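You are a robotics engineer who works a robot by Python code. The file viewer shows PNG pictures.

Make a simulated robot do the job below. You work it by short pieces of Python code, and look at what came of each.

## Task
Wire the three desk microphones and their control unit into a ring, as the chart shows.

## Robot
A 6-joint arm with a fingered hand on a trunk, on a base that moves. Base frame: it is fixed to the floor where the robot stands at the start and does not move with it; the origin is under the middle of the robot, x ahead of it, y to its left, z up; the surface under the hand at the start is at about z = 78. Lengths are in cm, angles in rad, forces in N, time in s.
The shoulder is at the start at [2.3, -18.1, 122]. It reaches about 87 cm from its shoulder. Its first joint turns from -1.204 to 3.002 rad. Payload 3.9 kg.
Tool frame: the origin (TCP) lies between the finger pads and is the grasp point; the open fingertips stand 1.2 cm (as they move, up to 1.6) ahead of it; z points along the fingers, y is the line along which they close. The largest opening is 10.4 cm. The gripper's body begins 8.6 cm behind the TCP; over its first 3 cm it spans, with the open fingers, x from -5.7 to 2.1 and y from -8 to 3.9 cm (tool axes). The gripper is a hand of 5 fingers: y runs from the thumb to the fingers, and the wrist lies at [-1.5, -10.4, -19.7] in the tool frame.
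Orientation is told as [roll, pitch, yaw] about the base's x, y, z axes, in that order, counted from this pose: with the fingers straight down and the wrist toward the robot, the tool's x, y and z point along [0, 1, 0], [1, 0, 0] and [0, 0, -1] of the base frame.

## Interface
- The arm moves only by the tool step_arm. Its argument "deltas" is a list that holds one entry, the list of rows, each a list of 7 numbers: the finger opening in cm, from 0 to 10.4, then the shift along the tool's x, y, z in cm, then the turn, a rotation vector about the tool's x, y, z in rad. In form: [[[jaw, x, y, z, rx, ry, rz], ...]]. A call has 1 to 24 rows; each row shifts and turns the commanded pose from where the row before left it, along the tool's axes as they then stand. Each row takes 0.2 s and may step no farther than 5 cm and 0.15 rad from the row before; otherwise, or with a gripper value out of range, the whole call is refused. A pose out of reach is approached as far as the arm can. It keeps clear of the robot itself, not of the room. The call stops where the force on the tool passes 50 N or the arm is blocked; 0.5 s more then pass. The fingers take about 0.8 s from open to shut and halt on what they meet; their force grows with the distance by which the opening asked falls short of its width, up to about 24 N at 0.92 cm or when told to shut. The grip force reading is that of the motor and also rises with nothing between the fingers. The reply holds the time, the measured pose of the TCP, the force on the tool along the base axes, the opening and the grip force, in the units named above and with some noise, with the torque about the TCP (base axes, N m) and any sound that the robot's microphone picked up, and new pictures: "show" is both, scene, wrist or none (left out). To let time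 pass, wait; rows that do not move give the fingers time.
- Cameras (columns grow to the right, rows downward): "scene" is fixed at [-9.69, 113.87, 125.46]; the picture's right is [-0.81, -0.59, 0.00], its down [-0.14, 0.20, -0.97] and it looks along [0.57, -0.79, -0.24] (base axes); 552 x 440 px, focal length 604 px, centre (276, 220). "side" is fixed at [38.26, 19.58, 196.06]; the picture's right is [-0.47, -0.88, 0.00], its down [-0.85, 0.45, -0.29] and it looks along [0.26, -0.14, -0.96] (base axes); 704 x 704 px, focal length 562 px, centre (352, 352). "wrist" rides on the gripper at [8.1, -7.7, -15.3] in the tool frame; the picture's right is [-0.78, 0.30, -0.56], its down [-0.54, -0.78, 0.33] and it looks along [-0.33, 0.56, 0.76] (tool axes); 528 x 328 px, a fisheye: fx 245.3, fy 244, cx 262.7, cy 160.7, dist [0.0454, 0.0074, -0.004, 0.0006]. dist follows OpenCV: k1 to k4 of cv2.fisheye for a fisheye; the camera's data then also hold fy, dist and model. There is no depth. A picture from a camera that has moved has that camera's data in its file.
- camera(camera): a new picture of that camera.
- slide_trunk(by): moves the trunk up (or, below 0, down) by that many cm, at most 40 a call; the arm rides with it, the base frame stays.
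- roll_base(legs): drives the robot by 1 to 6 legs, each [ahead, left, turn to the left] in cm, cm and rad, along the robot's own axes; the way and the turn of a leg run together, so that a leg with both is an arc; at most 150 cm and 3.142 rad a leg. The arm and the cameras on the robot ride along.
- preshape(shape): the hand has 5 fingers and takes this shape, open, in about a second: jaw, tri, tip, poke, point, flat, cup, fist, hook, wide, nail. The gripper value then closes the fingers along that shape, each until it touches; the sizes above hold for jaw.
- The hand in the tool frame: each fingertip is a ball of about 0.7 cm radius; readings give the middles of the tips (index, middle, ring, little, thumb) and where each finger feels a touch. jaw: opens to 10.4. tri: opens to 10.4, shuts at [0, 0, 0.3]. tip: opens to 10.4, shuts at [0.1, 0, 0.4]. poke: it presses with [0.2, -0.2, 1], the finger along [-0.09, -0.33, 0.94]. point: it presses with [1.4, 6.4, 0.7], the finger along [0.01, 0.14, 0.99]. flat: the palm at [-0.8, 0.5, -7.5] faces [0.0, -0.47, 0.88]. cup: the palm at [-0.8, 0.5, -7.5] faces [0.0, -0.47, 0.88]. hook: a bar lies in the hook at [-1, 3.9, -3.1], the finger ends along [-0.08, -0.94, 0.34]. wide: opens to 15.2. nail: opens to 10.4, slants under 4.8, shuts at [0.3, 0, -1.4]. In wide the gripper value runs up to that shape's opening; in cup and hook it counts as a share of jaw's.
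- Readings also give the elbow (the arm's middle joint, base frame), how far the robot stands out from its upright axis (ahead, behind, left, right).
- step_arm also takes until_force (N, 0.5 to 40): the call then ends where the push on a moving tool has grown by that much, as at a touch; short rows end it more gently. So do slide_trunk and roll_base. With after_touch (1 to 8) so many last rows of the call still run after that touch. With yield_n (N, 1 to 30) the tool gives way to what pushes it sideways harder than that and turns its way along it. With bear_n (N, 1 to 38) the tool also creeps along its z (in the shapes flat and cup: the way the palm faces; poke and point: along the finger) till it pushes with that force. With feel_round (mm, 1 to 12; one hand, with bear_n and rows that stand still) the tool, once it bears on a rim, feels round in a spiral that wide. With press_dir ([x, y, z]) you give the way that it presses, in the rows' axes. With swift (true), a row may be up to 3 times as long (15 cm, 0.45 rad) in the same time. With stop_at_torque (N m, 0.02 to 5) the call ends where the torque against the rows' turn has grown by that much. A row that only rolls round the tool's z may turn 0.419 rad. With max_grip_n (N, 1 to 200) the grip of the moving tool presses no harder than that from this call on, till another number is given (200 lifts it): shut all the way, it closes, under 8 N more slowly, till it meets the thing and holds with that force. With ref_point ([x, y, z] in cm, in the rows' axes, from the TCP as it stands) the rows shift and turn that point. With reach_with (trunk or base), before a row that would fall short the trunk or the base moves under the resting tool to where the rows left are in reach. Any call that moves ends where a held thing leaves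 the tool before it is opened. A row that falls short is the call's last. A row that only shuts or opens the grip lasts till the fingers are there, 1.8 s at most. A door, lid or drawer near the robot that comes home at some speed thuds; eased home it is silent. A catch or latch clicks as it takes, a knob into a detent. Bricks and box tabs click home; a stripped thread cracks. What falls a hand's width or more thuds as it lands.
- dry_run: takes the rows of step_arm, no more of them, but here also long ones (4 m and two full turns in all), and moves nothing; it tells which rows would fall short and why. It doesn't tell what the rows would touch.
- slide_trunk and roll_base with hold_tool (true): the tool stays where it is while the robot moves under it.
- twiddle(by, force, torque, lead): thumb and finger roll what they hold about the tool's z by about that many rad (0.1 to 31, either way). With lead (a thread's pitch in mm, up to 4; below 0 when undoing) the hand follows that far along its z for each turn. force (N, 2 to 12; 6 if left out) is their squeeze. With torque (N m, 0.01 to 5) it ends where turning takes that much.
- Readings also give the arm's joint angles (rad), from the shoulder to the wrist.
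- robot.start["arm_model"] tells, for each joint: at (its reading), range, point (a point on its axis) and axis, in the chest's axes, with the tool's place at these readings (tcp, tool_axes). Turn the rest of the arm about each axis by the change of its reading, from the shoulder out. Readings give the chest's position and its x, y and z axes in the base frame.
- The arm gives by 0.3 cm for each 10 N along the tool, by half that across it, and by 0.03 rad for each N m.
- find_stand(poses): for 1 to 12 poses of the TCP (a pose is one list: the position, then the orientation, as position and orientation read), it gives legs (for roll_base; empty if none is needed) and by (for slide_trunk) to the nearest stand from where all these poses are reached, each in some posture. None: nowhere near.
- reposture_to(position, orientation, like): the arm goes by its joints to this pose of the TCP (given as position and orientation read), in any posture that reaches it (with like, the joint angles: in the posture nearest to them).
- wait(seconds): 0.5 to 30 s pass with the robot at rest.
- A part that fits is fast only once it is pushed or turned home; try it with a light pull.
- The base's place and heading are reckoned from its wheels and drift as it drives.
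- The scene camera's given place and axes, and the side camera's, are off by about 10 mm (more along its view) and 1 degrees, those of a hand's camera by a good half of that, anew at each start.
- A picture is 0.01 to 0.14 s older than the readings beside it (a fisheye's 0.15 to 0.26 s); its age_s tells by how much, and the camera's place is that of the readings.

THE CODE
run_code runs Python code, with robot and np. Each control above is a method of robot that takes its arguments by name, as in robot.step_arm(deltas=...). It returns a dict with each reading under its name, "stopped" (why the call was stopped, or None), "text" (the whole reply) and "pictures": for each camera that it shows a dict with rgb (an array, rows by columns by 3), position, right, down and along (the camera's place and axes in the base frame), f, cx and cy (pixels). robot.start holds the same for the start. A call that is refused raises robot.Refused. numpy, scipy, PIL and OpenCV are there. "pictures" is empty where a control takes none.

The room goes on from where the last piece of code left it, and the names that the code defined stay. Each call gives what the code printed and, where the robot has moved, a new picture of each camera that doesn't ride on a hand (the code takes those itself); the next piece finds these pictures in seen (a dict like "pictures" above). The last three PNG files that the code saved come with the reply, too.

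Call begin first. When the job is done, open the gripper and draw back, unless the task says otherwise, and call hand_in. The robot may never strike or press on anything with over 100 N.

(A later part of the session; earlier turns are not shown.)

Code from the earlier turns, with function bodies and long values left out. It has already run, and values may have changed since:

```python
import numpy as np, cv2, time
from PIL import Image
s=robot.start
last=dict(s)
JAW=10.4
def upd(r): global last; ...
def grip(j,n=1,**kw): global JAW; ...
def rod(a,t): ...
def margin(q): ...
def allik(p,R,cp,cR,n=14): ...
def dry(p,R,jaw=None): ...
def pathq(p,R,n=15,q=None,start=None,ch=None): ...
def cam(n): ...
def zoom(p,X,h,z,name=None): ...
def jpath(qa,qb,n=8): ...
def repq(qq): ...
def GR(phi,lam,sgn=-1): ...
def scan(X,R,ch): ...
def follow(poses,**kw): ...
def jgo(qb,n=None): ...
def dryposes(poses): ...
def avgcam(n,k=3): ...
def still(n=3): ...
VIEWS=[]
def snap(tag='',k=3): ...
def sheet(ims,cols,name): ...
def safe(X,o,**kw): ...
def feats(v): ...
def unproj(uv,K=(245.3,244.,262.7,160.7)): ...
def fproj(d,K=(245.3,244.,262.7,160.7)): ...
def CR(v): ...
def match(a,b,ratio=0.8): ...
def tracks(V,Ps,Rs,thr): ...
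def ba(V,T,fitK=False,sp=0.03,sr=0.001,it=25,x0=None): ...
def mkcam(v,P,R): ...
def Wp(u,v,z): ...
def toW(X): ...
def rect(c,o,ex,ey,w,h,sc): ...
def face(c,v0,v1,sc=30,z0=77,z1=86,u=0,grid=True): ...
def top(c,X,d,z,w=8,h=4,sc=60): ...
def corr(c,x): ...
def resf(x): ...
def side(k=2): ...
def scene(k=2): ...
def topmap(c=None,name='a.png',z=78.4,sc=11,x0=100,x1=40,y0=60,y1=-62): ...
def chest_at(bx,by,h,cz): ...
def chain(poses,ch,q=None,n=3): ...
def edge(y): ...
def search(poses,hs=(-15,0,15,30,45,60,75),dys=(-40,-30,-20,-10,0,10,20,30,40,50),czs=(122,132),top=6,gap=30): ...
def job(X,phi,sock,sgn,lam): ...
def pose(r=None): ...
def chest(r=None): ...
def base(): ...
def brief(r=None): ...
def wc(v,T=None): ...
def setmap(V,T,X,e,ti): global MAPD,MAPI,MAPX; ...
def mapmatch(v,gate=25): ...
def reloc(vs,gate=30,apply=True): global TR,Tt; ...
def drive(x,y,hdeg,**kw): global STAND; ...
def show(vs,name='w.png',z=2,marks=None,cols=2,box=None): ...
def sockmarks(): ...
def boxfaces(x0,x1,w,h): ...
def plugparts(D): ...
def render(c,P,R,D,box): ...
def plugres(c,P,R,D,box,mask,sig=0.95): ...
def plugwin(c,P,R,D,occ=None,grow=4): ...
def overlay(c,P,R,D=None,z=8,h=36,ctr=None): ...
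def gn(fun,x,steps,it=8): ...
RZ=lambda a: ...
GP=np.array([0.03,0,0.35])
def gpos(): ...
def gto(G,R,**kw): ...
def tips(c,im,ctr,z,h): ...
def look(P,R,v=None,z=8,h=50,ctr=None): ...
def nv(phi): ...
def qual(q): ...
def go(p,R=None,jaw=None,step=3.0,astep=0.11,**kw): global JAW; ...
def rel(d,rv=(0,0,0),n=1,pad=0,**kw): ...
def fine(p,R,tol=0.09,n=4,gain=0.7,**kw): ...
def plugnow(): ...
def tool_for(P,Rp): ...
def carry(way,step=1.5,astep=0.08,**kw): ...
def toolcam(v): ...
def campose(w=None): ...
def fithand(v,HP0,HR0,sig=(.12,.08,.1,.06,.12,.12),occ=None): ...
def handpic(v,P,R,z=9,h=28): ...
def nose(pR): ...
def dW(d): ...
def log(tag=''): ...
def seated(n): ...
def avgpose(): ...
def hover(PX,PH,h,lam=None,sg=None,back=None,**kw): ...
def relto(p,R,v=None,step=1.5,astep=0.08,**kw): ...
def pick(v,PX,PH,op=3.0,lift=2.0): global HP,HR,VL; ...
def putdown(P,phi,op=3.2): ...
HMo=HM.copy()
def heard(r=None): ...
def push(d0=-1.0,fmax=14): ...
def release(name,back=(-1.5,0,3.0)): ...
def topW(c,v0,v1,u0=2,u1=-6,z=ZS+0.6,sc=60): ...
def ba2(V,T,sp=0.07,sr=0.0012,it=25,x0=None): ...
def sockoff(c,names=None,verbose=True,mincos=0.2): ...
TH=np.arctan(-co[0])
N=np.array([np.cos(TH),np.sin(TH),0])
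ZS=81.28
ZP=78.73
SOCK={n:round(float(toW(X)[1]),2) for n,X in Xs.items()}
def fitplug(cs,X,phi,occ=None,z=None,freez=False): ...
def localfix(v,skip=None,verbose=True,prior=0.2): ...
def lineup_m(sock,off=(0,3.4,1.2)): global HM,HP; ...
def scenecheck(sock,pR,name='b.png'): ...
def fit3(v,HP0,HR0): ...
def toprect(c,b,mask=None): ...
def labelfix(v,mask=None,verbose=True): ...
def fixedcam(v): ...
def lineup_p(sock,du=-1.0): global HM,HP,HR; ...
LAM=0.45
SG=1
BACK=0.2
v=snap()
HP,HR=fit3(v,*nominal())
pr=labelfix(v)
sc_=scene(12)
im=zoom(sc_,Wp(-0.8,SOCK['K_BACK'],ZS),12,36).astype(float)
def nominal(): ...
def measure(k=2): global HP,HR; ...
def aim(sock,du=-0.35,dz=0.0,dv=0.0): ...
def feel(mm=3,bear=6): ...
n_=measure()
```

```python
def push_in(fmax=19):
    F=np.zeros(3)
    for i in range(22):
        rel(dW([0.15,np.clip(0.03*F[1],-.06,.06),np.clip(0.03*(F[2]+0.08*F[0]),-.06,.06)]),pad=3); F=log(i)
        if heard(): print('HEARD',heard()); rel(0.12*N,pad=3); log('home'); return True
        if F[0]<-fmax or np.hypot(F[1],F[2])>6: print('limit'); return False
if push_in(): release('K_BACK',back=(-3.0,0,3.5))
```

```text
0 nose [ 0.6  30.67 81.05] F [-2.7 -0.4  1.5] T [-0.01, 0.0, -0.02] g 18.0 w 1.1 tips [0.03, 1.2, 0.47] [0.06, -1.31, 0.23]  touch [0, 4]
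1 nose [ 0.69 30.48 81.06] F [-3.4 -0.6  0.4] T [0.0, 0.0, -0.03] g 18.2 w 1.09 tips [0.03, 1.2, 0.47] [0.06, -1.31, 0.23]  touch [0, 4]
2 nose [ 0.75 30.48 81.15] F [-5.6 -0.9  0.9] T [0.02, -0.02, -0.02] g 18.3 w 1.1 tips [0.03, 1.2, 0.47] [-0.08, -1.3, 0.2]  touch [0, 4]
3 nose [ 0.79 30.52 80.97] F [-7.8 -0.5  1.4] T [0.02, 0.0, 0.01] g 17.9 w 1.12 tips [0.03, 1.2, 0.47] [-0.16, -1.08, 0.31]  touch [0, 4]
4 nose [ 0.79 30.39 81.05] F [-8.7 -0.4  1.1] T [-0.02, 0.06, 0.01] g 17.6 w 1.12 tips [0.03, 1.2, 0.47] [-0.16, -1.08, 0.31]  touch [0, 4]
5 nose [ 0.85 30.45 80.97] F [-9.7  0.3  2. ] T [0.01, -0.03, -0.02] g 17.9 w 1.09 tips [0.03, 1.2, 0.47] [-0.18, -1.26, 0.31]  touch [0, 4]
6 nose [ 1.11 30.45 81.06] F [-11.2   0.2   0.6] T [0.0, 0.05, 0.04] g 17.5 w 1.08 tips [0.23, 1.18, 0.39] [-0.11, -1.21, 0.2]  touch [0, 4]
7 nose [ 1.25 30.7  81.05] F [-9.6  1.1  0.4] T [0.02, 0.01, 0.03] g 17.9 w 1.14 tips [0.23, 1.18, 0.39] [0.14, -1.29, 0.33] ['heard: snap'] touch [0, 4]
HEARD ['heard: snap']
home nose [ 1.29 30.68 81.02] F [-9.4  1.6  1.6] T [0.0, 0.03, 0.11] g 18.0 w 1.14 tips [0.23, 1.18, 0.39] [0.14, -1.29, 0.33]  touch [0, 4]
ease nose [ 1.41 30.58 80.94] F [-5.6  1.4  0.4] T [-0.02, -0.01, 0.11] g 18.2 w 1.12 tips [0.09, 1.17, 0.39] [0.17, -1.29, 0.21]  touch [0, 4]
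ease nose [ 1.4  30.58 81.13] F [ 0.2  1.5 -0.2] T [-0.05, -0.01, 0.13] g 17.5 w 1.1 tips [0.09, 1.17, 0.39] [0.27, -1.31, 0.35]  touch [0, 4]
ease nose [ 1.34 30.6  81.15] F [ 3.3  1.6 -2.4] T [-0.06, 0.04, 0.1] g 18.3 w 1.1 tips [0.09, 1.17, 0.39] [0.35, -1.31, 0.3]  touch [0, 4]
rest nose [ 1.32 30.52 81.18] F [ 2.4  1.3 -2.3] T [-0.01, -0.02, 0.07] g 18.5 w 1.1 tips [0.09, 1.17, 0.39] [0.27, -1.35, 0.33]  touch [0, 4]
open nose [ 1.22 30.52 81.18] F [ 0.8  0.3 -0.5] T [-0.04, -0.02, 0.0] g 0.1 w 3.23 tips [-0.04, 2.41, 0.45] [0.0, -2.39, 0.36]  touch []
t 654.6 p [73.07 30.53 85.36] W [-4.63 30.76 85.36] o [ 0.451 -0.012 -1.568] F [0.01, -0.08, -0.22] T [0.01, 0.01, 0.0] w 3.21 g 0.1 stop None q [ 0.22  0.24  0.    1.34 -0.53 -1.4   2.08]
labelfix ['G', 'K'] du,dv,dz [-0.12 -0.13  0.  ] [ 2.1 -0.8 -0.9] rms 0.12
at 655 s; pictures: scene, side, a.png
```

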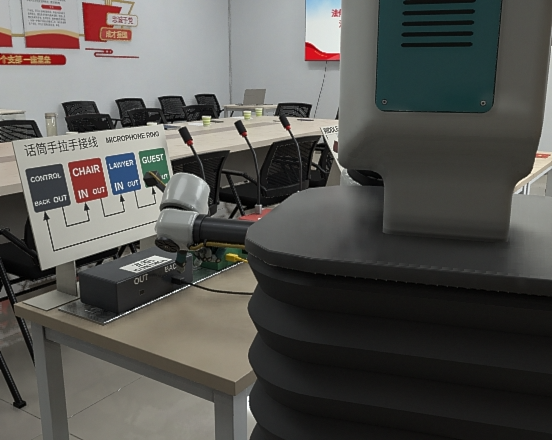

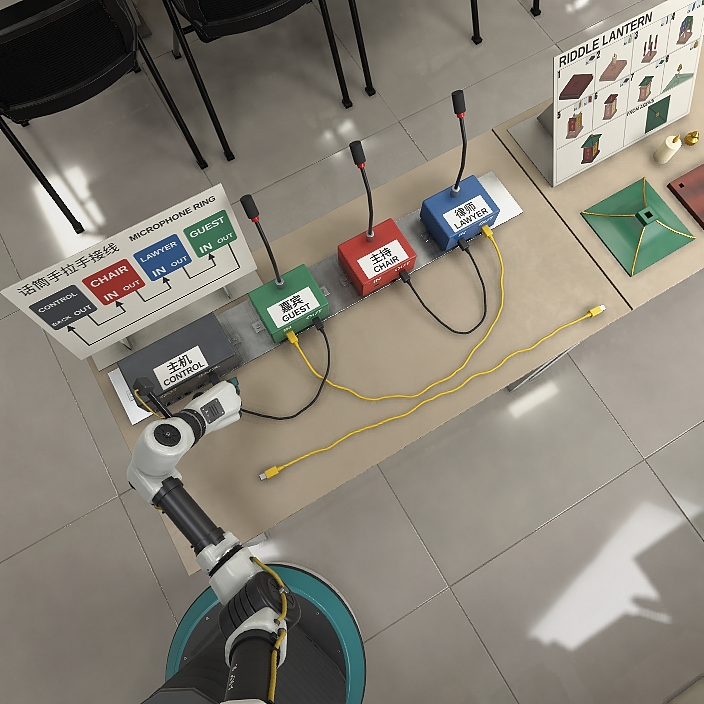

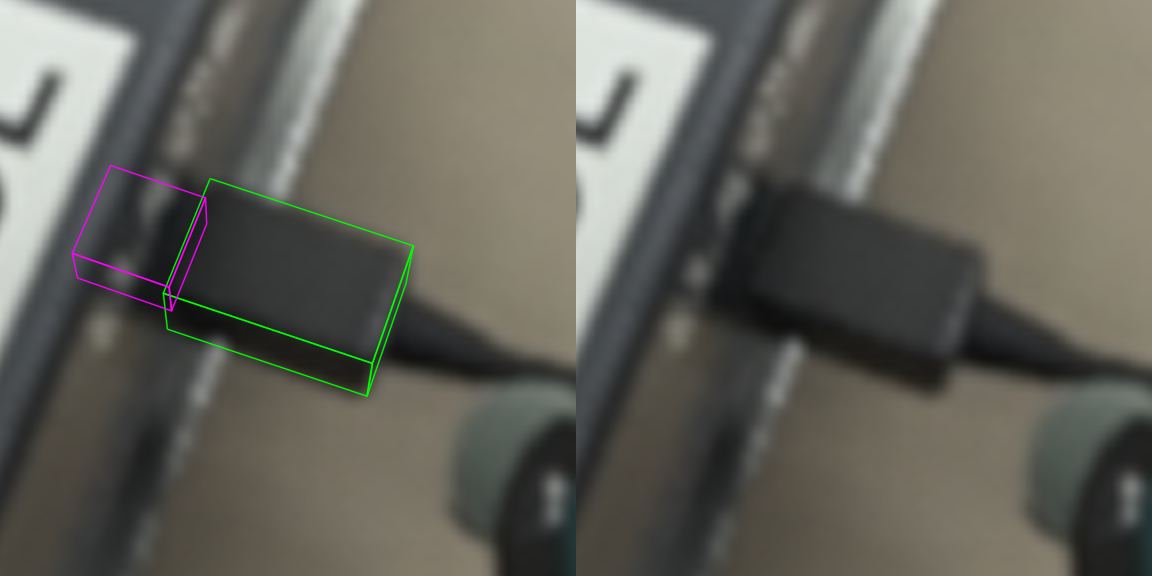

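```python
rel(dW([-4,0,5]),n=4); safe([66,32,92],GR(0.8,0.3,1)); safe([63,36,93],[0,-0.4,-0.2]); topmap(name='c.png')
PL=[(np.array([54,28.7,79.]),GR(1.55,.45,1)),(np.array([55,42,80.]),GR(1.45,.45,1)),(np.array([63,44,81.]),GR(0.7,.45,1)),(Wp(-8,39.76,81.5),GR(TH,.45,1)),(Wp(-1.4,39.76,81.5),GR(TH,.45,1))]
for gap in(30,35,40):
    print(gap); _=search(PL,hs=(0,10,20,30),dys=(15,20,25,30,35),czs=(122,132),top=3,gap=gap)
print('pick only'); _=search(PL[:3],hs=(10,20,30),dys=(10,15,20,25,30),czs=(132,),top=3,gap=40)
print('ins only'); _=search(PL[2:],hs=(10,20,30),dys=(15,20,25,30,35),czs=(132,),top=3,gap=30)
```

```text
30
(0.29, 10, 12.9, 68.7, 132) [-0.4   0.95  0.    1.5   1.58 -0.49 -0.16] [ 0.48  0.09  0.    0.84 -0.69 -1.08  2.08]
(0.25, 10, 12.6, 73.7, 132) [-0.31  1.    0.    1.29  1.87 -0.59 -0.45] [ 0.49  0.18  0.    0.81 -0.61 -1.03  2.04]
(0.16, 0, 12.6, 73.7, 122) [-0.17  1.09  0.    1.6   1.59 -0.72 -0.07] [ 0.63  0.02  0.    1.05 -0.65 -1.23  1.77]
35
(0.22, 0, 7.6, 73.7, 122) [ 0.11  0.89  0.    1.44  1.4  -0.95 -0.1 ] [ 0.84  0.02  0.    0.67 -0.69 -1.1   1.88]
(0.19, 20, 8.3, 58.7, 132) [-0.53  0.86  0.    1.67  0.96 -0.35  0.5 ] [ 0.58  0.09  0.    0.68 -0.73 -1.15  2.26]
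(0.17, 20, 8.1, 63.7, 132) [-0.56  1.    0.    1.58  1.4  -0.27  0.18] [ 0.54  0.18  0.    0.72 -0.65 -1.11  2.2 ]
40
(0.11, 20, 3.6, 53.7, 122) [-0.53  1.09  0.    1.92  0.64 -0.44  1.07] [ 0.79  0.04  0.    0.75 -0.73 -1.34  2.12]
(0.09, 10, 3.1, 63.7, 122) [-0.14  0.97  0.    1.68  1.21 -0.71  0.31] [ 0.9   0.03  0.    0.54 -0.74 -1.15  2.06]
(0.08, 10, 2.9, 68.7, 122) [-0.12  1.05  0.    1.54  1.45 -0.69  0.11] [ 0.91  0.11  0.    0.53 -0.68 -1.1   2.01]
pick only
(0.43, 10, 2.9, 68.2, 132) [ 0.08  0.74  0.    1.15  1.38 -0.78 -0.25] [ 0.22  0.14  0.    1.26 -0.3  -0.83  1.35]
(0.35, 20, 3.1, 63.2, 132) [-0.32  0.9   0.    1.43  1.39 -0.46  0.08] [ 0.08  0.21  0.    1.4  -0.35 -0.92  1.55]
(0.29, 20, 3.4, 58.2, 132) [-0.32  0.8   0.    1.55  1.06 -0.49  0.32] [ 0.12  0.09  0.    1.38 -0.47 -0.94  1.56]
ins only
(0.6, 20, 12.8, 71.0, 132) [-0.31  0.42  0.    1.71 -0.25 -0.89  1.72] [ 0.3   0.31  0.    1.05 -0.48 -1.17  2.11]
(0.59, 30, 13.0, 66.0, 132) [-0.47  0.46  0.    1.8  -0.34 -0.97  1.98] [ 0.13  0.4   0.    1.23 -0.38 -1.32  2.25]
(0.58, 30, 12.8, 71.0, 132) [-0.57  0.63  0.    1.76 -0.27 -0.88  2.14] [ 0.08  0.5   0.    1.22 -0.28 -1.26  2.25]
at 661 s; pictures: scene, side, c.png
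```

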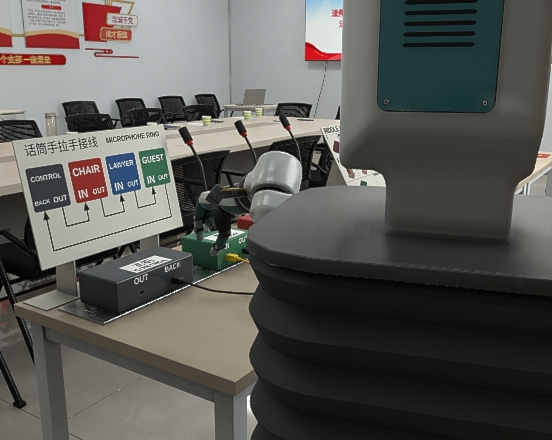

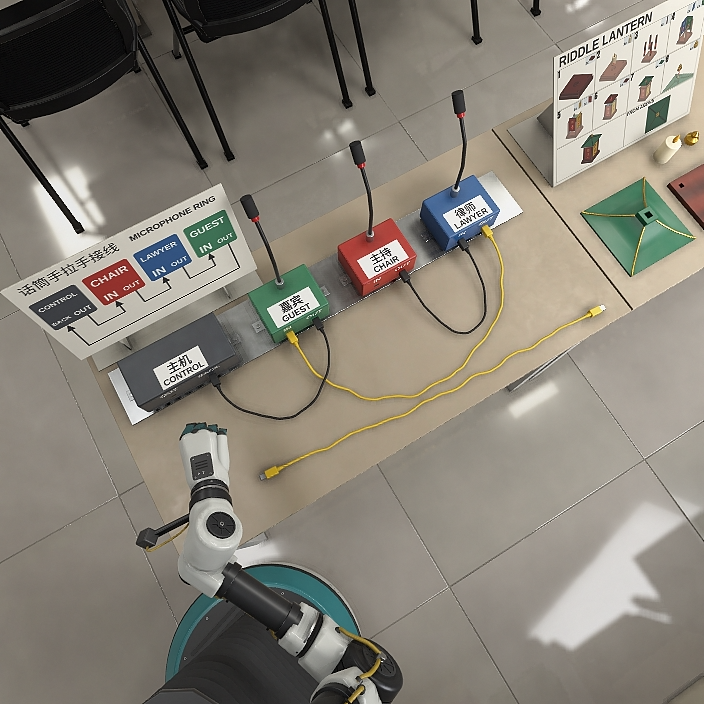

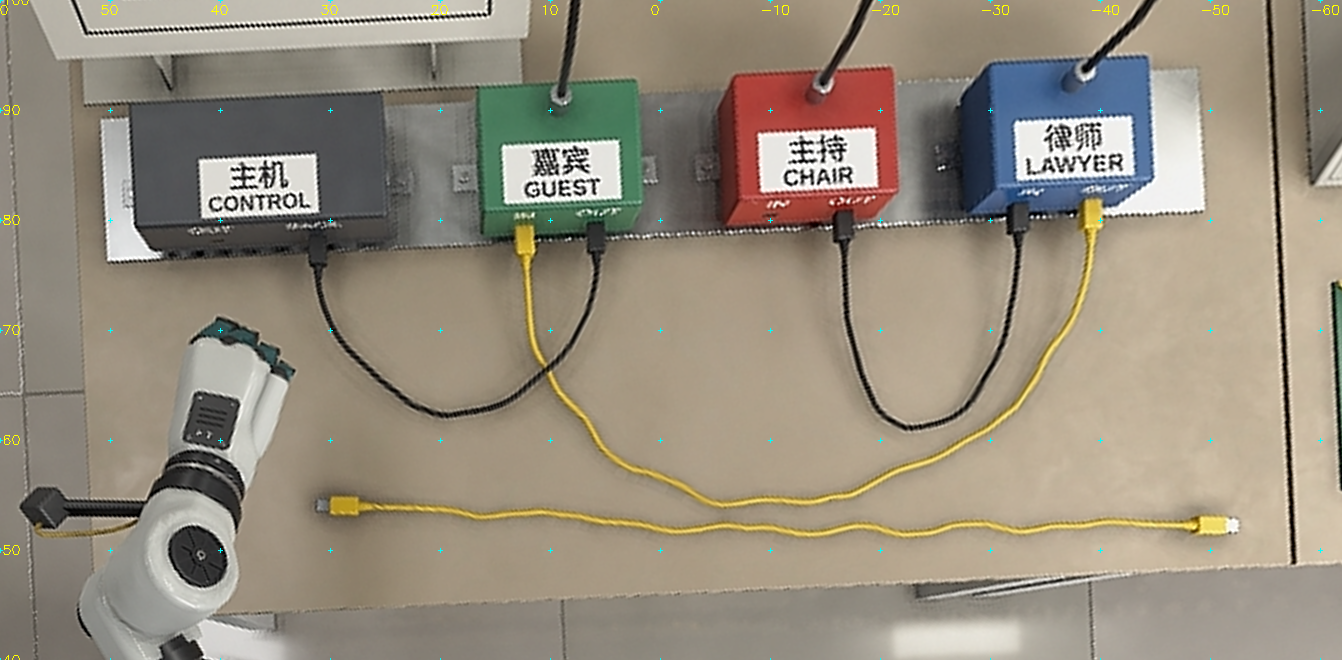

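```python
drive(12.8,69.5,10)
safe([65,30,92],[0,-0.4,-0.2]); v=snap(); reloc([v]); sockoff(wc(v),['K_OUT']); print(base()); labelfix(v,HMo)
PX,PH=np.array([54,28.7,ZP]),1.56; LAM=0.45; SG=1; BACK=0.05
gto([57,29,88],GR(PH,LAM,SG)); print(hover(PX,PH,4.5,back=2.0)); v=snap(); brief(); PX,PH=fitplug([wc(v)],PX,PH); print(toW(PX))
Image.fromarray(look(PX,RZ(PH))).save('a.png')
```

```text
base [12.926 69.775  0.179]
t 663.0 p [58.19 39.42 93.1 ] W [-19.09  40.31  93.1 ] o [-0.003 -0.401 -0.364] F [0.0, -0.1, 0.3] T [-0.05, 0.02, -0.01] w 3.21 g 0.1 stop None q [-0.35  0.35  0.    2.08 -0.44 -0.95  0.93]
reloc n [223] near [141] med 0.07 d [-0.245 -0.08   0.005] [ 0.2 -0.  -2.4]
    K_OUT dv -0.010 dz -0.006 snr 22 dist 32 cos 0.74
[12.776 69.852  0.177]
labelfix ['K'] du,dv,dz [ 0.01  0.01 -0.01] [ 0.   0.1 -0. ] rms 0.04
True
t 669.2 p [53.91 26.59 83.5 ] W [-23.95  27.69  83.5 ] o [ 0.447  0.    -0.008] F [-0.21, 0.23, 0.21] T [-0.02, -0.03, 0.01] w 3.21 g 0.0 stop None q [-0.56  1.24  0.    1.57  1.96 -0.35 -0.26]
plug [53.986 28.601  1.544 78.73 ] rms 8.7
[-23.779  29.696  78.73 ]
at 669 s; pictures: scene, side, a.png
```

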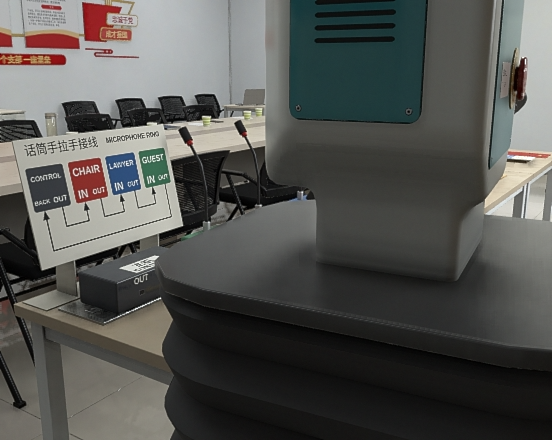

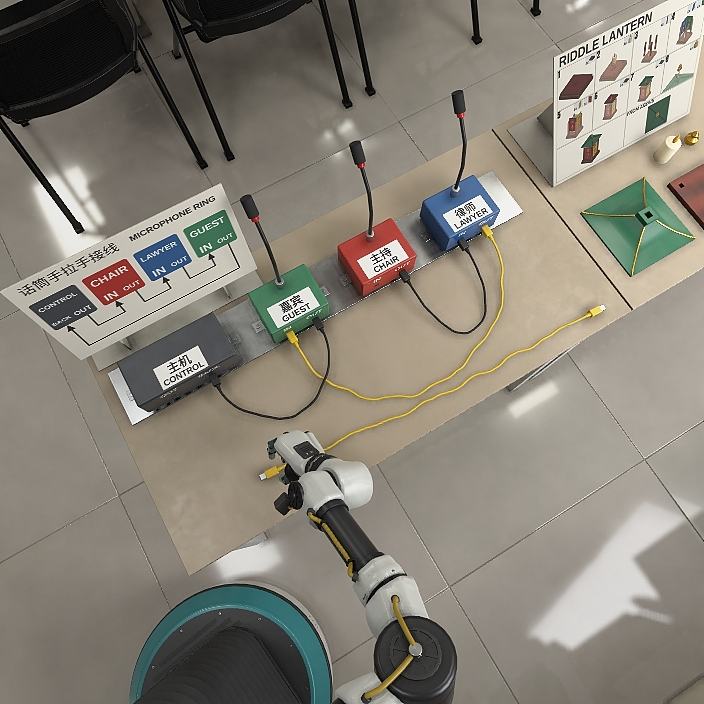

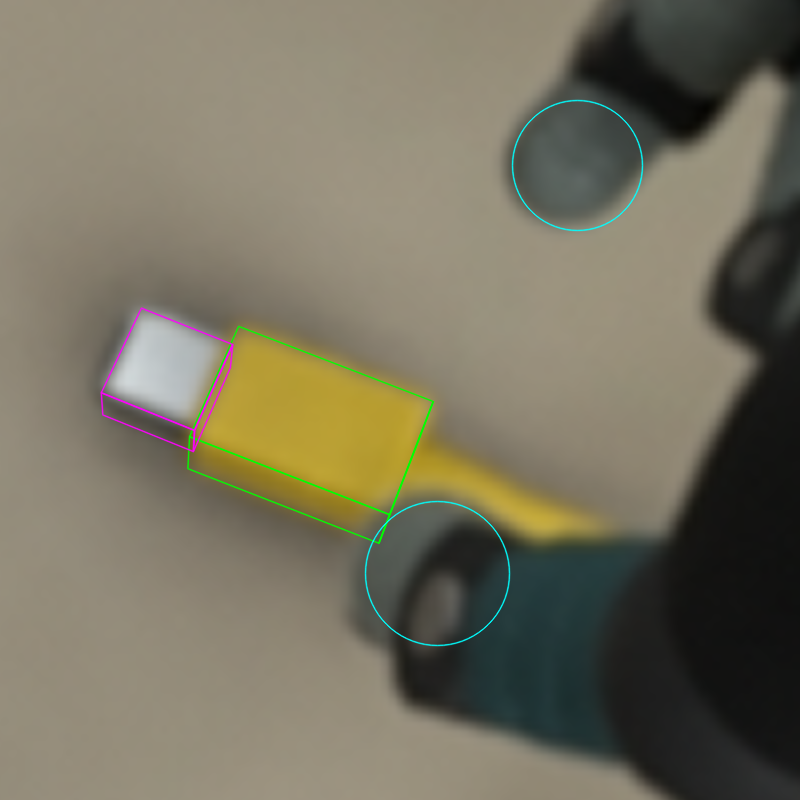

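```python
BACK=0.1
if pick(v,PX,PH,op=3.0,lift=1.0):
    if carry([([54,36,80],1.55),([55,43,80.3],1.45),([59,45.5,81],1.0),([64,44,81.3],0.55),(Wp(-8.5,SOCK['K_OUT'],ZS),TH)]):
        grip(0,8); topmap(name='c.png'); v=lineup_p('K_OUT')
```

```text
STOP stopped in row 12: the force on the tool changed by as much as was asked; the commanded pose now lies on the row's line, as far along as the tool got
touch G z [54.16 28.31 79.01] None [-0.9, -0.2, -0.3]
t 679.1 p [54.1  28.3  79.25] W [-23.68  29.39  79.25] o [ 0.447 -0.003 -0.022] F [-0.27, 0.42, 2.39] T [-0.02, -0.03, -0.02] w 1.41 g 16.3 stop None q [-0.41  1.    0.    1.5   1.65 -0.47 -0.19]
    {'touch': [[0.51, 0.85, 0.31], None, None, None, [-0.02, -0.74, 0.25]]}
[0.66, 1.21, 0.35] [-0.15, -1.09, 0.11]
HP from table [ 0.05 -0.11  0.59]
t 681.5 p [54.14 28.35 80.16] W [-23.64  29.44  80.16] o [ 0.449 -0.005 -0.022] F [0.05, -0.18, -0.34] T [-0.01, 0.03, 0.0] w 1.54 g 8.5 stop None q [-0.44  1.04  0.    1.53  1.66 -0.44 -0.15]
    {'touch': [[0.11, 0.84, 0.35], None, None, None, [0.16, -0.62, 0.15]]}
HP nominal [ 0.04 -0.03  0.67] [0.1, 1.29, 0.25] [0.19, -1.34, 0.2]
  at [54 36 80] 1.55 [0.0, 0.8, -0.3] 1.43 8.5
  at [55.  43.  80.3] 1.45 [0.0, 1.0, -0.6] 1.43 8.0
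  at [59.  45.5 81. ] 1.0 [0.6, -0.3, -0.3] 1.43 7.9
  at [64.  44.  81.3] 0.55 [0.2, -0.3, 0.1] 1.43 8.4
  at [68.8 39.3 81.3] 0.04 [-0.5, 0.4, -0.4] 1.35 8.1
in-hand [ 0.015 -0.058 -0.018] rms 13.8 nose side -0.10
localfix {'K_OUT': [0.01, -0.1, 20.25]} -> du,dv,dz [ 0.03 -0.04  0.03] [-0.1 -0.1 -0. ]
labelfix ['K'] du,dv,dz [ 0.05 -0.04  0.03] [ 1.1 -0.7 -0.3] rms 0.07
[-5.762 39.625 81.496] [-5.798 39.604 81.505] yaw -0.014
t 696.5 p [73.14 39.6  81.81] W [-4.15 39.82 81.81] o [ 0.45  -0.003 -1.515] F [0.15, 0.26, -0.21] T [0.0, 0.01, 0.01] w 1.34 g 8.1 stop None q [ 0.37  0.11  0.    1.06 -0.65 -1.15  2.01]
    {'touch': [[0.12, 0.7, 0.37], None, None, None, [0.08, -0.78, 0.33]]}
in-hand [-0.014 -0.038  0.005] rms 14.0 nose side -0.02
labelfix ['K'] du,dv,dz [ 0.16  0.04 -0.04] [ 1.1 -0.6  1.3] rms 0.11
nose by label [-1.061 39.915 81.246] by readings [-1.244 39.849 81.295] [0.29, 1.2, 0.42] [0.1, -1.48, 0.33]
at 697 s; pictures: scene, side, c.png, b.png, a.png
```

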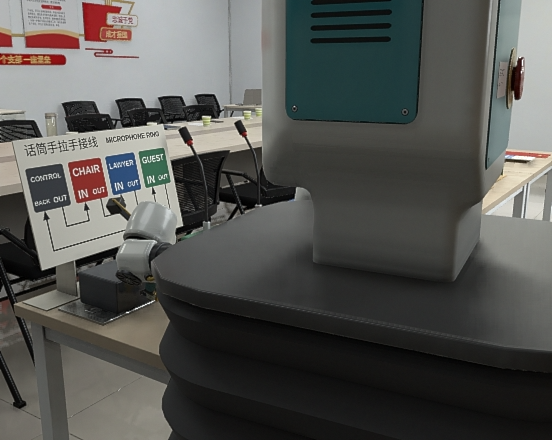

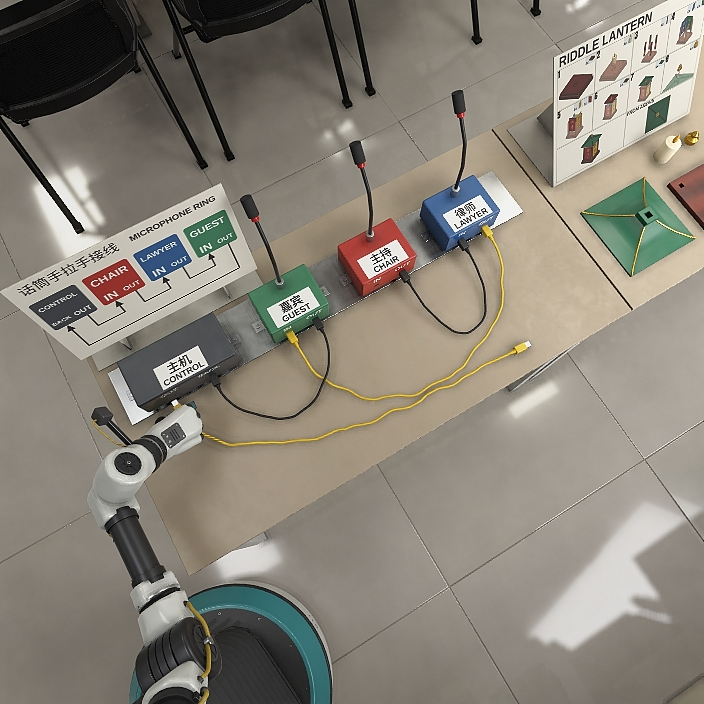

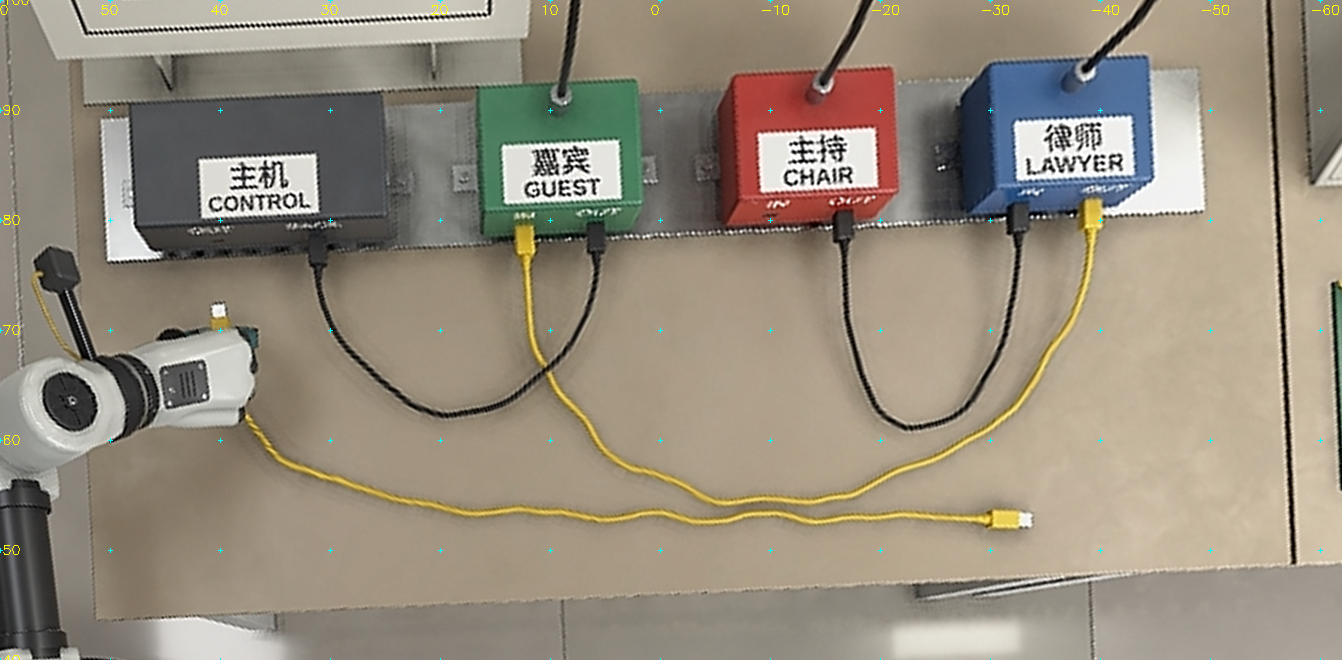

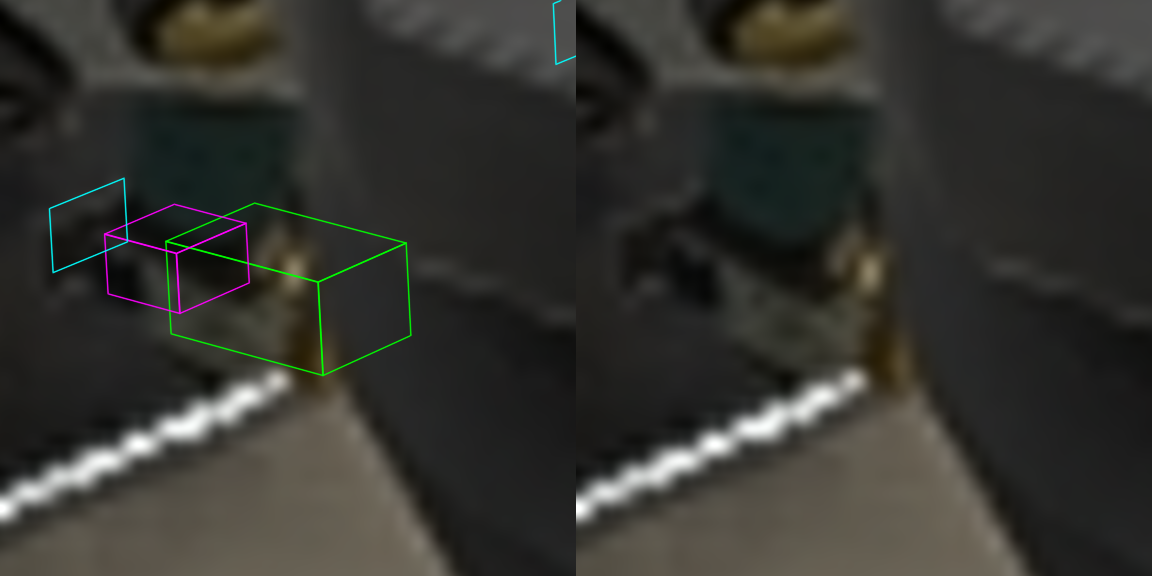

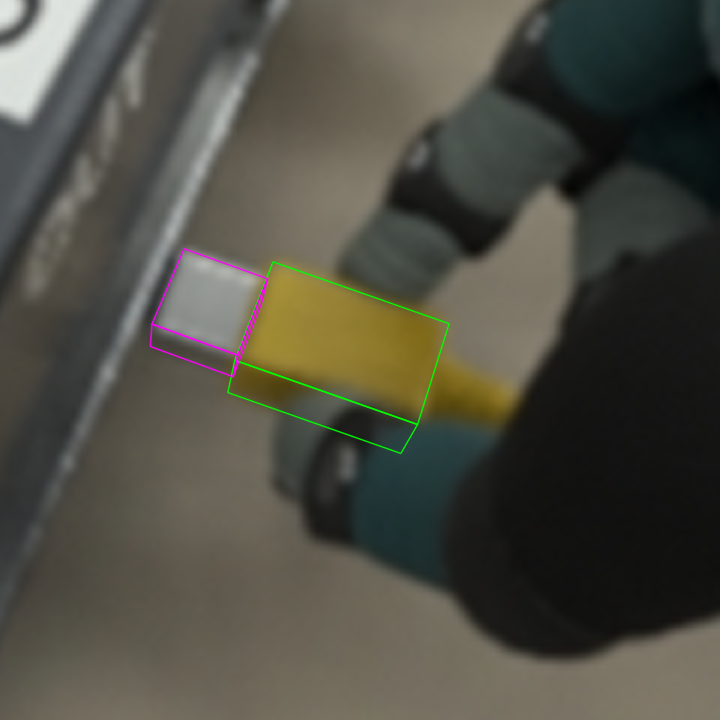

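```python
import inspect
n_=aim('K_OUT',dz=-0.07)
print(n_)
```

```text
in-hand [-0.014 -0.04   0.008] rms 13.6 nose side -0.02
labelfix ['K'] du,dv,dz [ 0.16  0.03 -0.04] [ 1.1 -0.7  1.4] rms 0.11
  nose [-1.06 39.92 81.25] yaw 0.020 [0.29, 1.2, 0.42] [0.1, -1.48, 0.33]
in-hand [ 0.037 -0.107 -0.054] rms 14.4 nose side -0.24
labelfix ['K'] du,dv,dz [0.16 0.04 0.09] [ 1.4 -0.8  0.2] rms 0.12
  nose [-0.34 39.47 81.21] yaw -0.041 [0.23, 1.29, 0.38] [0.21, -1.33, 0.36]
in-hand [ 0.041 -0.072 -0.023] rms 14.0 nose side -0.13
labelfix ['K'] du,dv,dz [ 0.16 -0.03  0.07] [ 1.3 -0.7 -0. ] rms 0.11
  nose [-0.42 39.86 81.23] yaw -0.009 [0.23, 1.29, 0.38] [0.1, -1.4, 0.27]
in-hand [ 0.035 -0.077 -0.021] rms 13.5 nose side -0.13
labelfix ['K'] du,dv,dz [ 0.05 -0.   -0.05] [ 1.8 -0.7  0.2] rms 0.12
  nose [-0.32 39.75 81.21] yaw -0.008 [0.23, 1.29, 0.38] [0.1, -1.4, 0.27]
[-0.316 39.753 81.213]
at 704 s; pictures: scene, side
```

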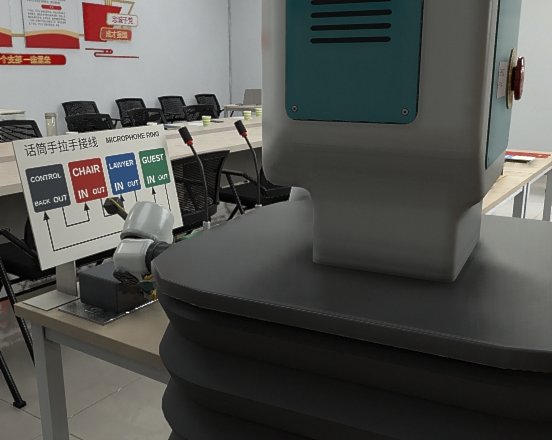

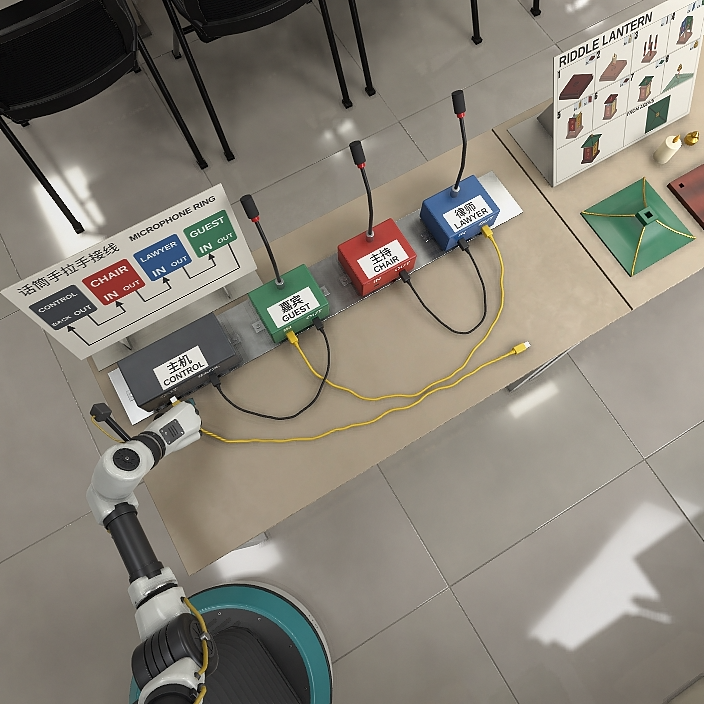

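```python
ok=push(n_[0],fmax=17)
print(ok)
if ok: release('K_OUT',back=(-3.0,0,3.5))
```

```text
near nose [-0.2  39.64 81.14] F [-0.1  0.2 -0.2] T [0.02, 0.0, 0.01] g 8.2 w 1.55 tips [0.09, 1.33, 0.29] [0.05, -1.28, 0.24]  touch [0, 4]
0 nose [-0.07 39.7  81.16] F [-1.2  0.1 -0.4] T [-0.01, 0.01, 0.03] g 8.5 w 1.55 tips [0.09, 1.33, 0.29] [0.01, -1.21, 0.17]  touch [0, 4]
1 nose [-0.15 39.57 81.2 ] F [-2.8 -0.2 -0.2] T [-0.01, 0.01, -0.02] g 18.0 w 1.31 tips [0.84, 1.24, 0.4] [-0.08, -1.06, 0.22]  touch [0, 4]
2 nose [ 0.17 39.78 81.2 ] F [-1.   0.2 -0.4] T [0.0, -0.01, 0.0] g 8.6 w 1.3 tips [0.09, 1.17, 0.34] [0.19, -1.12, 0.21]  touch [0, 4]
3 nose [ 0.19 39.78 81.22] F [-1.3  0.4 -0.3] T [0.0, -0.01, -0.02] g 8.2 w 1.12 tips [0.09, 1.17, 0.34] [0.03, -1.11, 0.2]  touch [0, 4]
4 nose [ 0.32 39.66 81.14] F [-2.2 -0.2  0. ] T [-0.01, 0.01, 0.0] g 18.0 w 1.14 tips [0.09, 1.17, 0.34] [0.03, -1.02, 0.11]  touch [0, 4]
5 nose [ 0.45 39.5  81.2 ] F [-3.8 -2.9 -0.1] T [-0.03, 0.02, 0.0] g 17.5 w 1.06 tips [0.25, 1.11, 0.46] [0.02, -0.95, 0.09]  touch [0, 4]
6 nose [ 0.58 39.58 81.19] F [-6.3 -1.8  1.1] T [0.02, 0.06, -0.03] g 17.9 w 0.99 tips [0.23, 1.12, 0.37] [0.04, -0.87, 0.23]  touch [0, 4]
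7 nose [ 0.67 39.54 81.21] F [-6.5 -1.3  0.7] T [-0.07, 0.0, -0.01] g 17.7 w 0.99 tips [0.25, 0.97, 0.38] [0.05, -1.01, 0.23]  touch [0, 4]
8 nose [ 0.75 39.58 81.1 ] F [-7.9 -0.9  0.3] T [-0.06, 0.03, 0.0] g 18.0 w 0.97 tips [0.25, 0.97, 0.38] [0.05, -1.01, 0.23]  touch [0, 4]
9 nose [ 0.77 39.58 81.05] F [-9.6  0.2  1.7] T [-0.03, -0.01, -0.01] g 18.0 w 0.97 tips [0.25, 0.97, 0.38] [0.05, -1.01, 0.23]  touch [0, 4]
10 nose [ 0.77 39.54 81.09] F [-12.    0.3   2. ] T [-0.04, -0.01, -0.03] g 18.0 w 0.97 tips [0.06, 0.95, 0.29] [0.01, -1.0, 0.09]  touch [0, 4]
11 nose [ 0.79 39.54 81.08] F [-13.4   0.4   2.1] T [-0.03, 0.0, -0.02] g 18.9 w 0.97 tips [0.06, 0.95, 0.29] [0.01, -1.0, 0.09]  touch [0, 4]
12 nose [ 0.94 39.64 81.16] F [-16.    1.1   1.7] T [-0.03, -0.02, 0.0] g 18.0 w 0.99 tips [0.06, 0.95, 0.29] [0.01, -1.0, 0.09]  touch [0, 4]
13 nose [ 1.24 39.66 81.18] F [-15.4   0.4   2.7] T [0.02, 0.03, -0.08] g 18.0 w 0.99 tips [0.06, 0.95, 0.29] [-0.37, -1.0, 0.13]  touch [0, 4]
14 nose [ 1.25 39.65 81.18] F [-15.1   0.1   2.1] T [0.02, 0.04, -0.08] g 18.2 w 1.0 tips [0.06, 0.95, 0.29] [-0.37, -1.0, 0.13]  touch [0, 4]
15 nose [ 1.34 39.73 81.2 ] F [-17.3   0.7   2.6] T [0.01, 0.02, -0.03] g 18.0 w 0.99 tips [0.06, 0.95, 0.29] [-0.32, -1.02, 0.11]  touch [0, 4]
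limit 1.3522542759986222
False
at 723 s; pictures: scene, side
```

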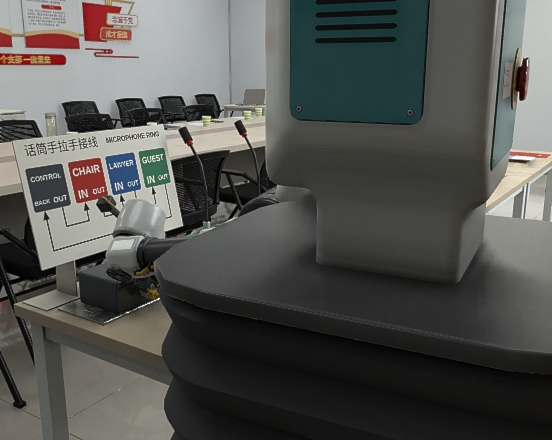

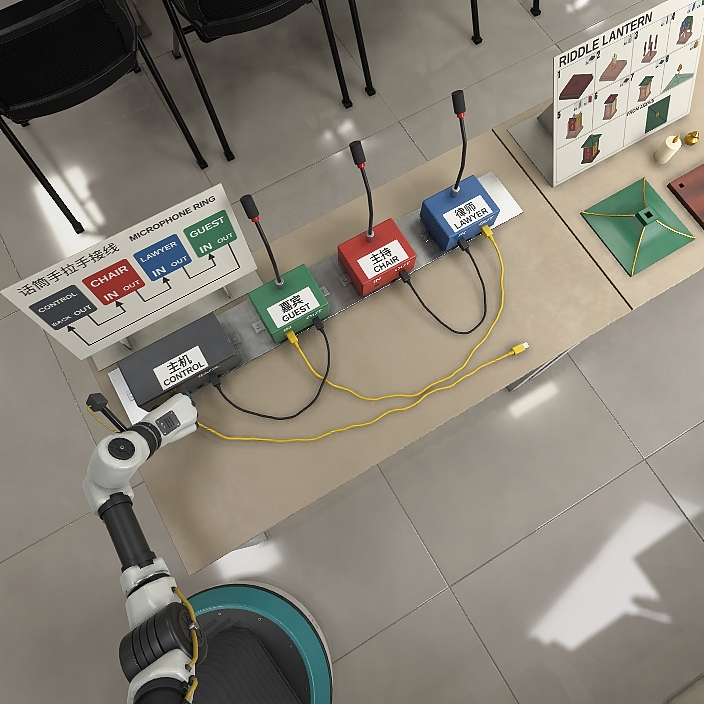

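```python
rel(-0.3*N,pad=3); log('ease')
v=snap(k=2); c=fixedcam(v)
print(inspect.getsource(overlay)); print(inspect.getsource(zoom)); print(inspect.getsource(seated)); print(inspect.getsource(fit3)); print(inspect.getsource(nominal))
sheet([overlay(c,*seated('K_OUT'),z=8),zoom(c,seated('K_OUT')[0],50,6)],2,'a.png')
show([v],marks=sockmarks())
```

```text
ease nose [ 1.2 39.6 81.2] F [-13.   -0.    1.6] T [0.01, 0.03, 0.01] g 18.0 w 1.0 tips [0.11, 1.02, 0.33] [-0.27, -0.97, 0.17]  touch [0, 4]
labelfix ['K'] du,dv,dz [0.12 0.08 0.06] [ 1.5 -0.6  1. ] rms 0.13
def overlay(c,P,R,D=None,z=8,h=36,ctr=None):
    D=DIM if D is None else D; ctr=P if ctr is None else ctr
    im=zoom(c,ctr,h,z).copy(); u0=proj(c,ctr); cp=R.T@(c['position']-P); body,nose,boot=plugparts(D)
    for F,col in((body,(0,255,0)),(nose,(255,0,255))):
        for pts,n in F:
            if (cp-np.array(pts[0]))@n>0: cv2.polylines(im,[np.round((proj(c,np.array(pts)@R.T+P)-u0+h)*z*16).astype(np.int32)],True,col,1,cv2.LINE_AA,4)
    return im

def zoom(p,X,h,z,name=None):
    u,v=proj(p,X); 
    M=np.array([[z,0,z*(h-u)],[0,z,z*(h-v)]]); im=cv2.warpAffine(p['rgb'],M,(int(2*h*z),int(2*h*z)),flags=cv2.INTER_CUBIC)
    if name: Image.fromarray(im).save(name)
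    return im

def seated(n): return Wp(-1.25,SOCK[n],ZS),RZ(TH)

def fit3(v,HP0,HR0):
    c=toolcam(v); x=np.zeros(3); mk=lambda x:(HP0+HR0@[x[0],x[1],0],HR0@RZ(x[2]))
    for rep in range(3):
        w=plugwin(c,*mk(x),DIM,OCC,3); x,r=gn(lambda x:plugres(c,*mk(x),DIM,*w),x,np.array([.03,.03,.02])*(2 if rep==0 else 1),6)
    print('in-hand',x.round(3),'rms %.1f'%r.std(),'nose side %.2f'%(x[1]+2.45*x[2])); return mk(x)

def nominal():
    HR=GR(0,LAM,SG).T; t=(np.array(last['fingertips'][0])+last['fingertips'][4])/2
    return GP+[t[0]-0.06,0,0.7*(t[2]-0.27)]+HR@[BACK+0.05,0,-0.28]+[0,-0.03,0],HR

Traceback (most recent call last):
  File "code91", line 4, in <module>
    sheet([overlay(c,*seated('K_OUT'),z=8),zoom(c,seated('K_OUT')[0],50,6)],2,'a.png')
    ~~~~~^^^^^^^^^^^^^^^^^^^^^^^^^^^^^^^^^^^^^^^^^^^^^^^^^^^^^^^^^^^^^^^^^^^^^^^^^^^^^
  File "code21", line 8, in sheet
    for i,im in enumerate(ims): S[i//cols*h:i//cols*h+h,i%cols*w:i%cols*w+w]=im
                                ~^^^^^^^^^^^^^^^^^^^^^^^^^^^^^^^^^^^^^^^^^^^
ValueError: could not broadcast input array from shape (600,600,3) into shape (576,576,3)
at 725 s; pictures: scene, side
```

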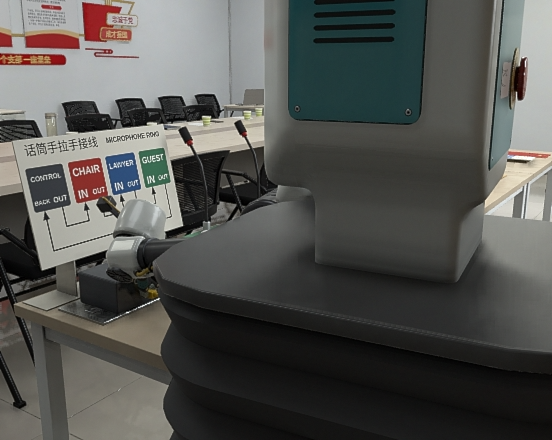

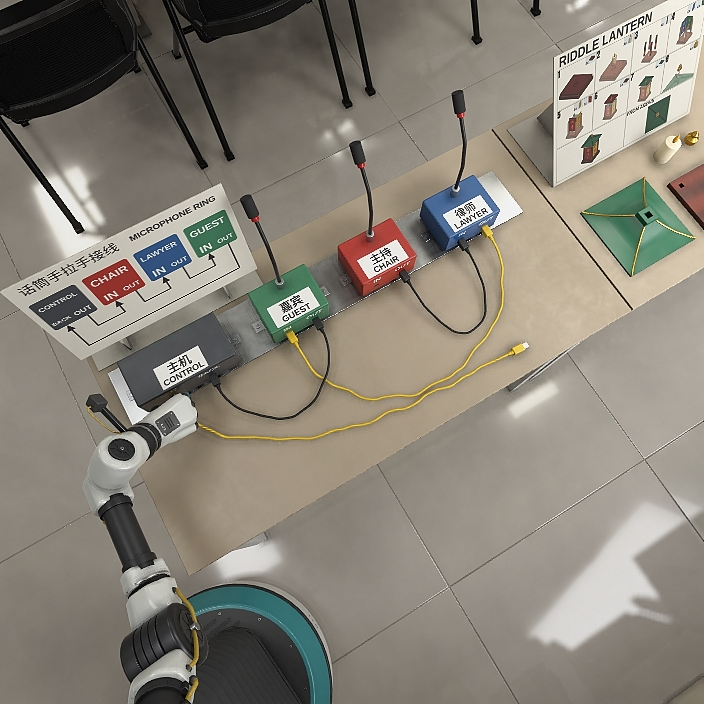

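```python
sheet([overlay(c,*seated('K_OUT'),z=8),zoom(c,seated('K_OUT')[0],36,8)],2,'a.png')
show([v],marks=sockmarks())
```

```text
at 725 s; pictures: a.png, w.png
```

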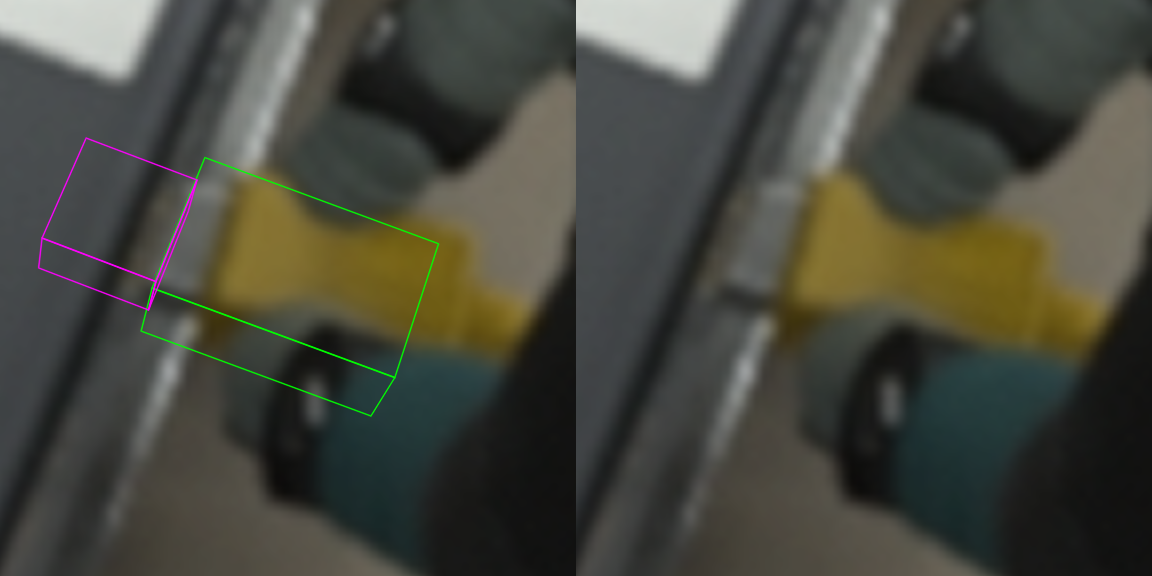

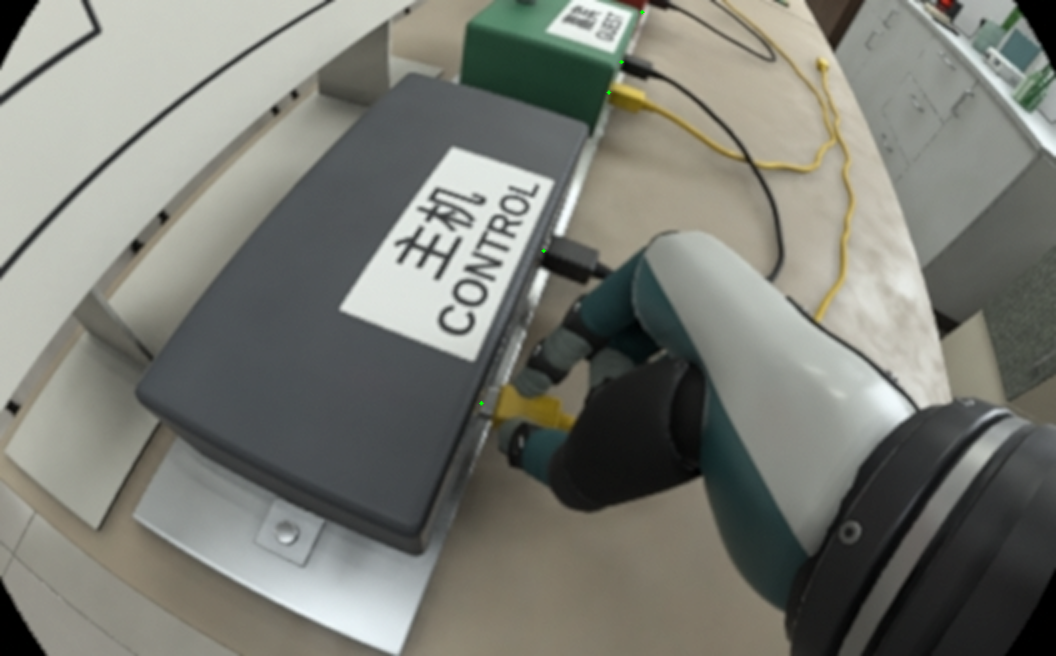

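```python
F=-13
for i in range(10):
    rel(-(0.25 if F<-5 else 0.1)*N,pad=3); F=log('ease')[0]
    if F>-1.2: break
v=snap(k=2); c=fixedcam(v)
sheet([overlay(c,*seated('K_OUT'),z=8),zoom(c,seated('K_OUT')[0],36,8)],2,'a.png')
```

```text
ease nose [ 1.24 39.7  81.11] F [-9.3 -0.3  0.6] T [-0.04, 0.03, 0.02] g 18.4 w 0.99 tips [0.11, 1.02, 0.33] [-0.08, -1.07, 0.29]  touch [0, 4]
ease nose [ 1.02 39.73 81.22] F [-5.9  0.3  0.5] T [-0.03, 0.0, 0.04] g 18.3 w 0.99 tips [0.11, 1.02, 0.33] [-0.07, -1.01, 0.27]  touch [0, 4]
ease nose [ 1.17 39.69 81.22] F [-3.6  1.1 -0.2] T [-0.03, 0.02, 0.07] g 18.3 w 0.99 tips [0.11, 1.02, 0.33] [0.14, -1.09, 0.21]  touch [0, 4]
ease nose [ 1.12 39.8  81.27] F [-2.   1.9 -0.2] T [-0.06, 0.01, 0.06] g 18.1 w 0.95 tips [0.12, 1.02, 0.28] [0.14, -1.09, 0.21]  touch [0, 4]
ease nose [ 1.11 39.8  81.29] F [-0.1  1.6 -0.3] T [0.01, -0.01, 0.1] g 17.9 w 0.94 tips [0.12, 1.02, 0.28] [0.14, -1.09, 0.21]  touch [0, 4]
labelfix ['K'] du,dv,dz [ 0.01 -0.02 -0.01] [ 1.6 -0.7  0.4] rms 0.13
at 730 s; pictures: scene, side, a.png
```

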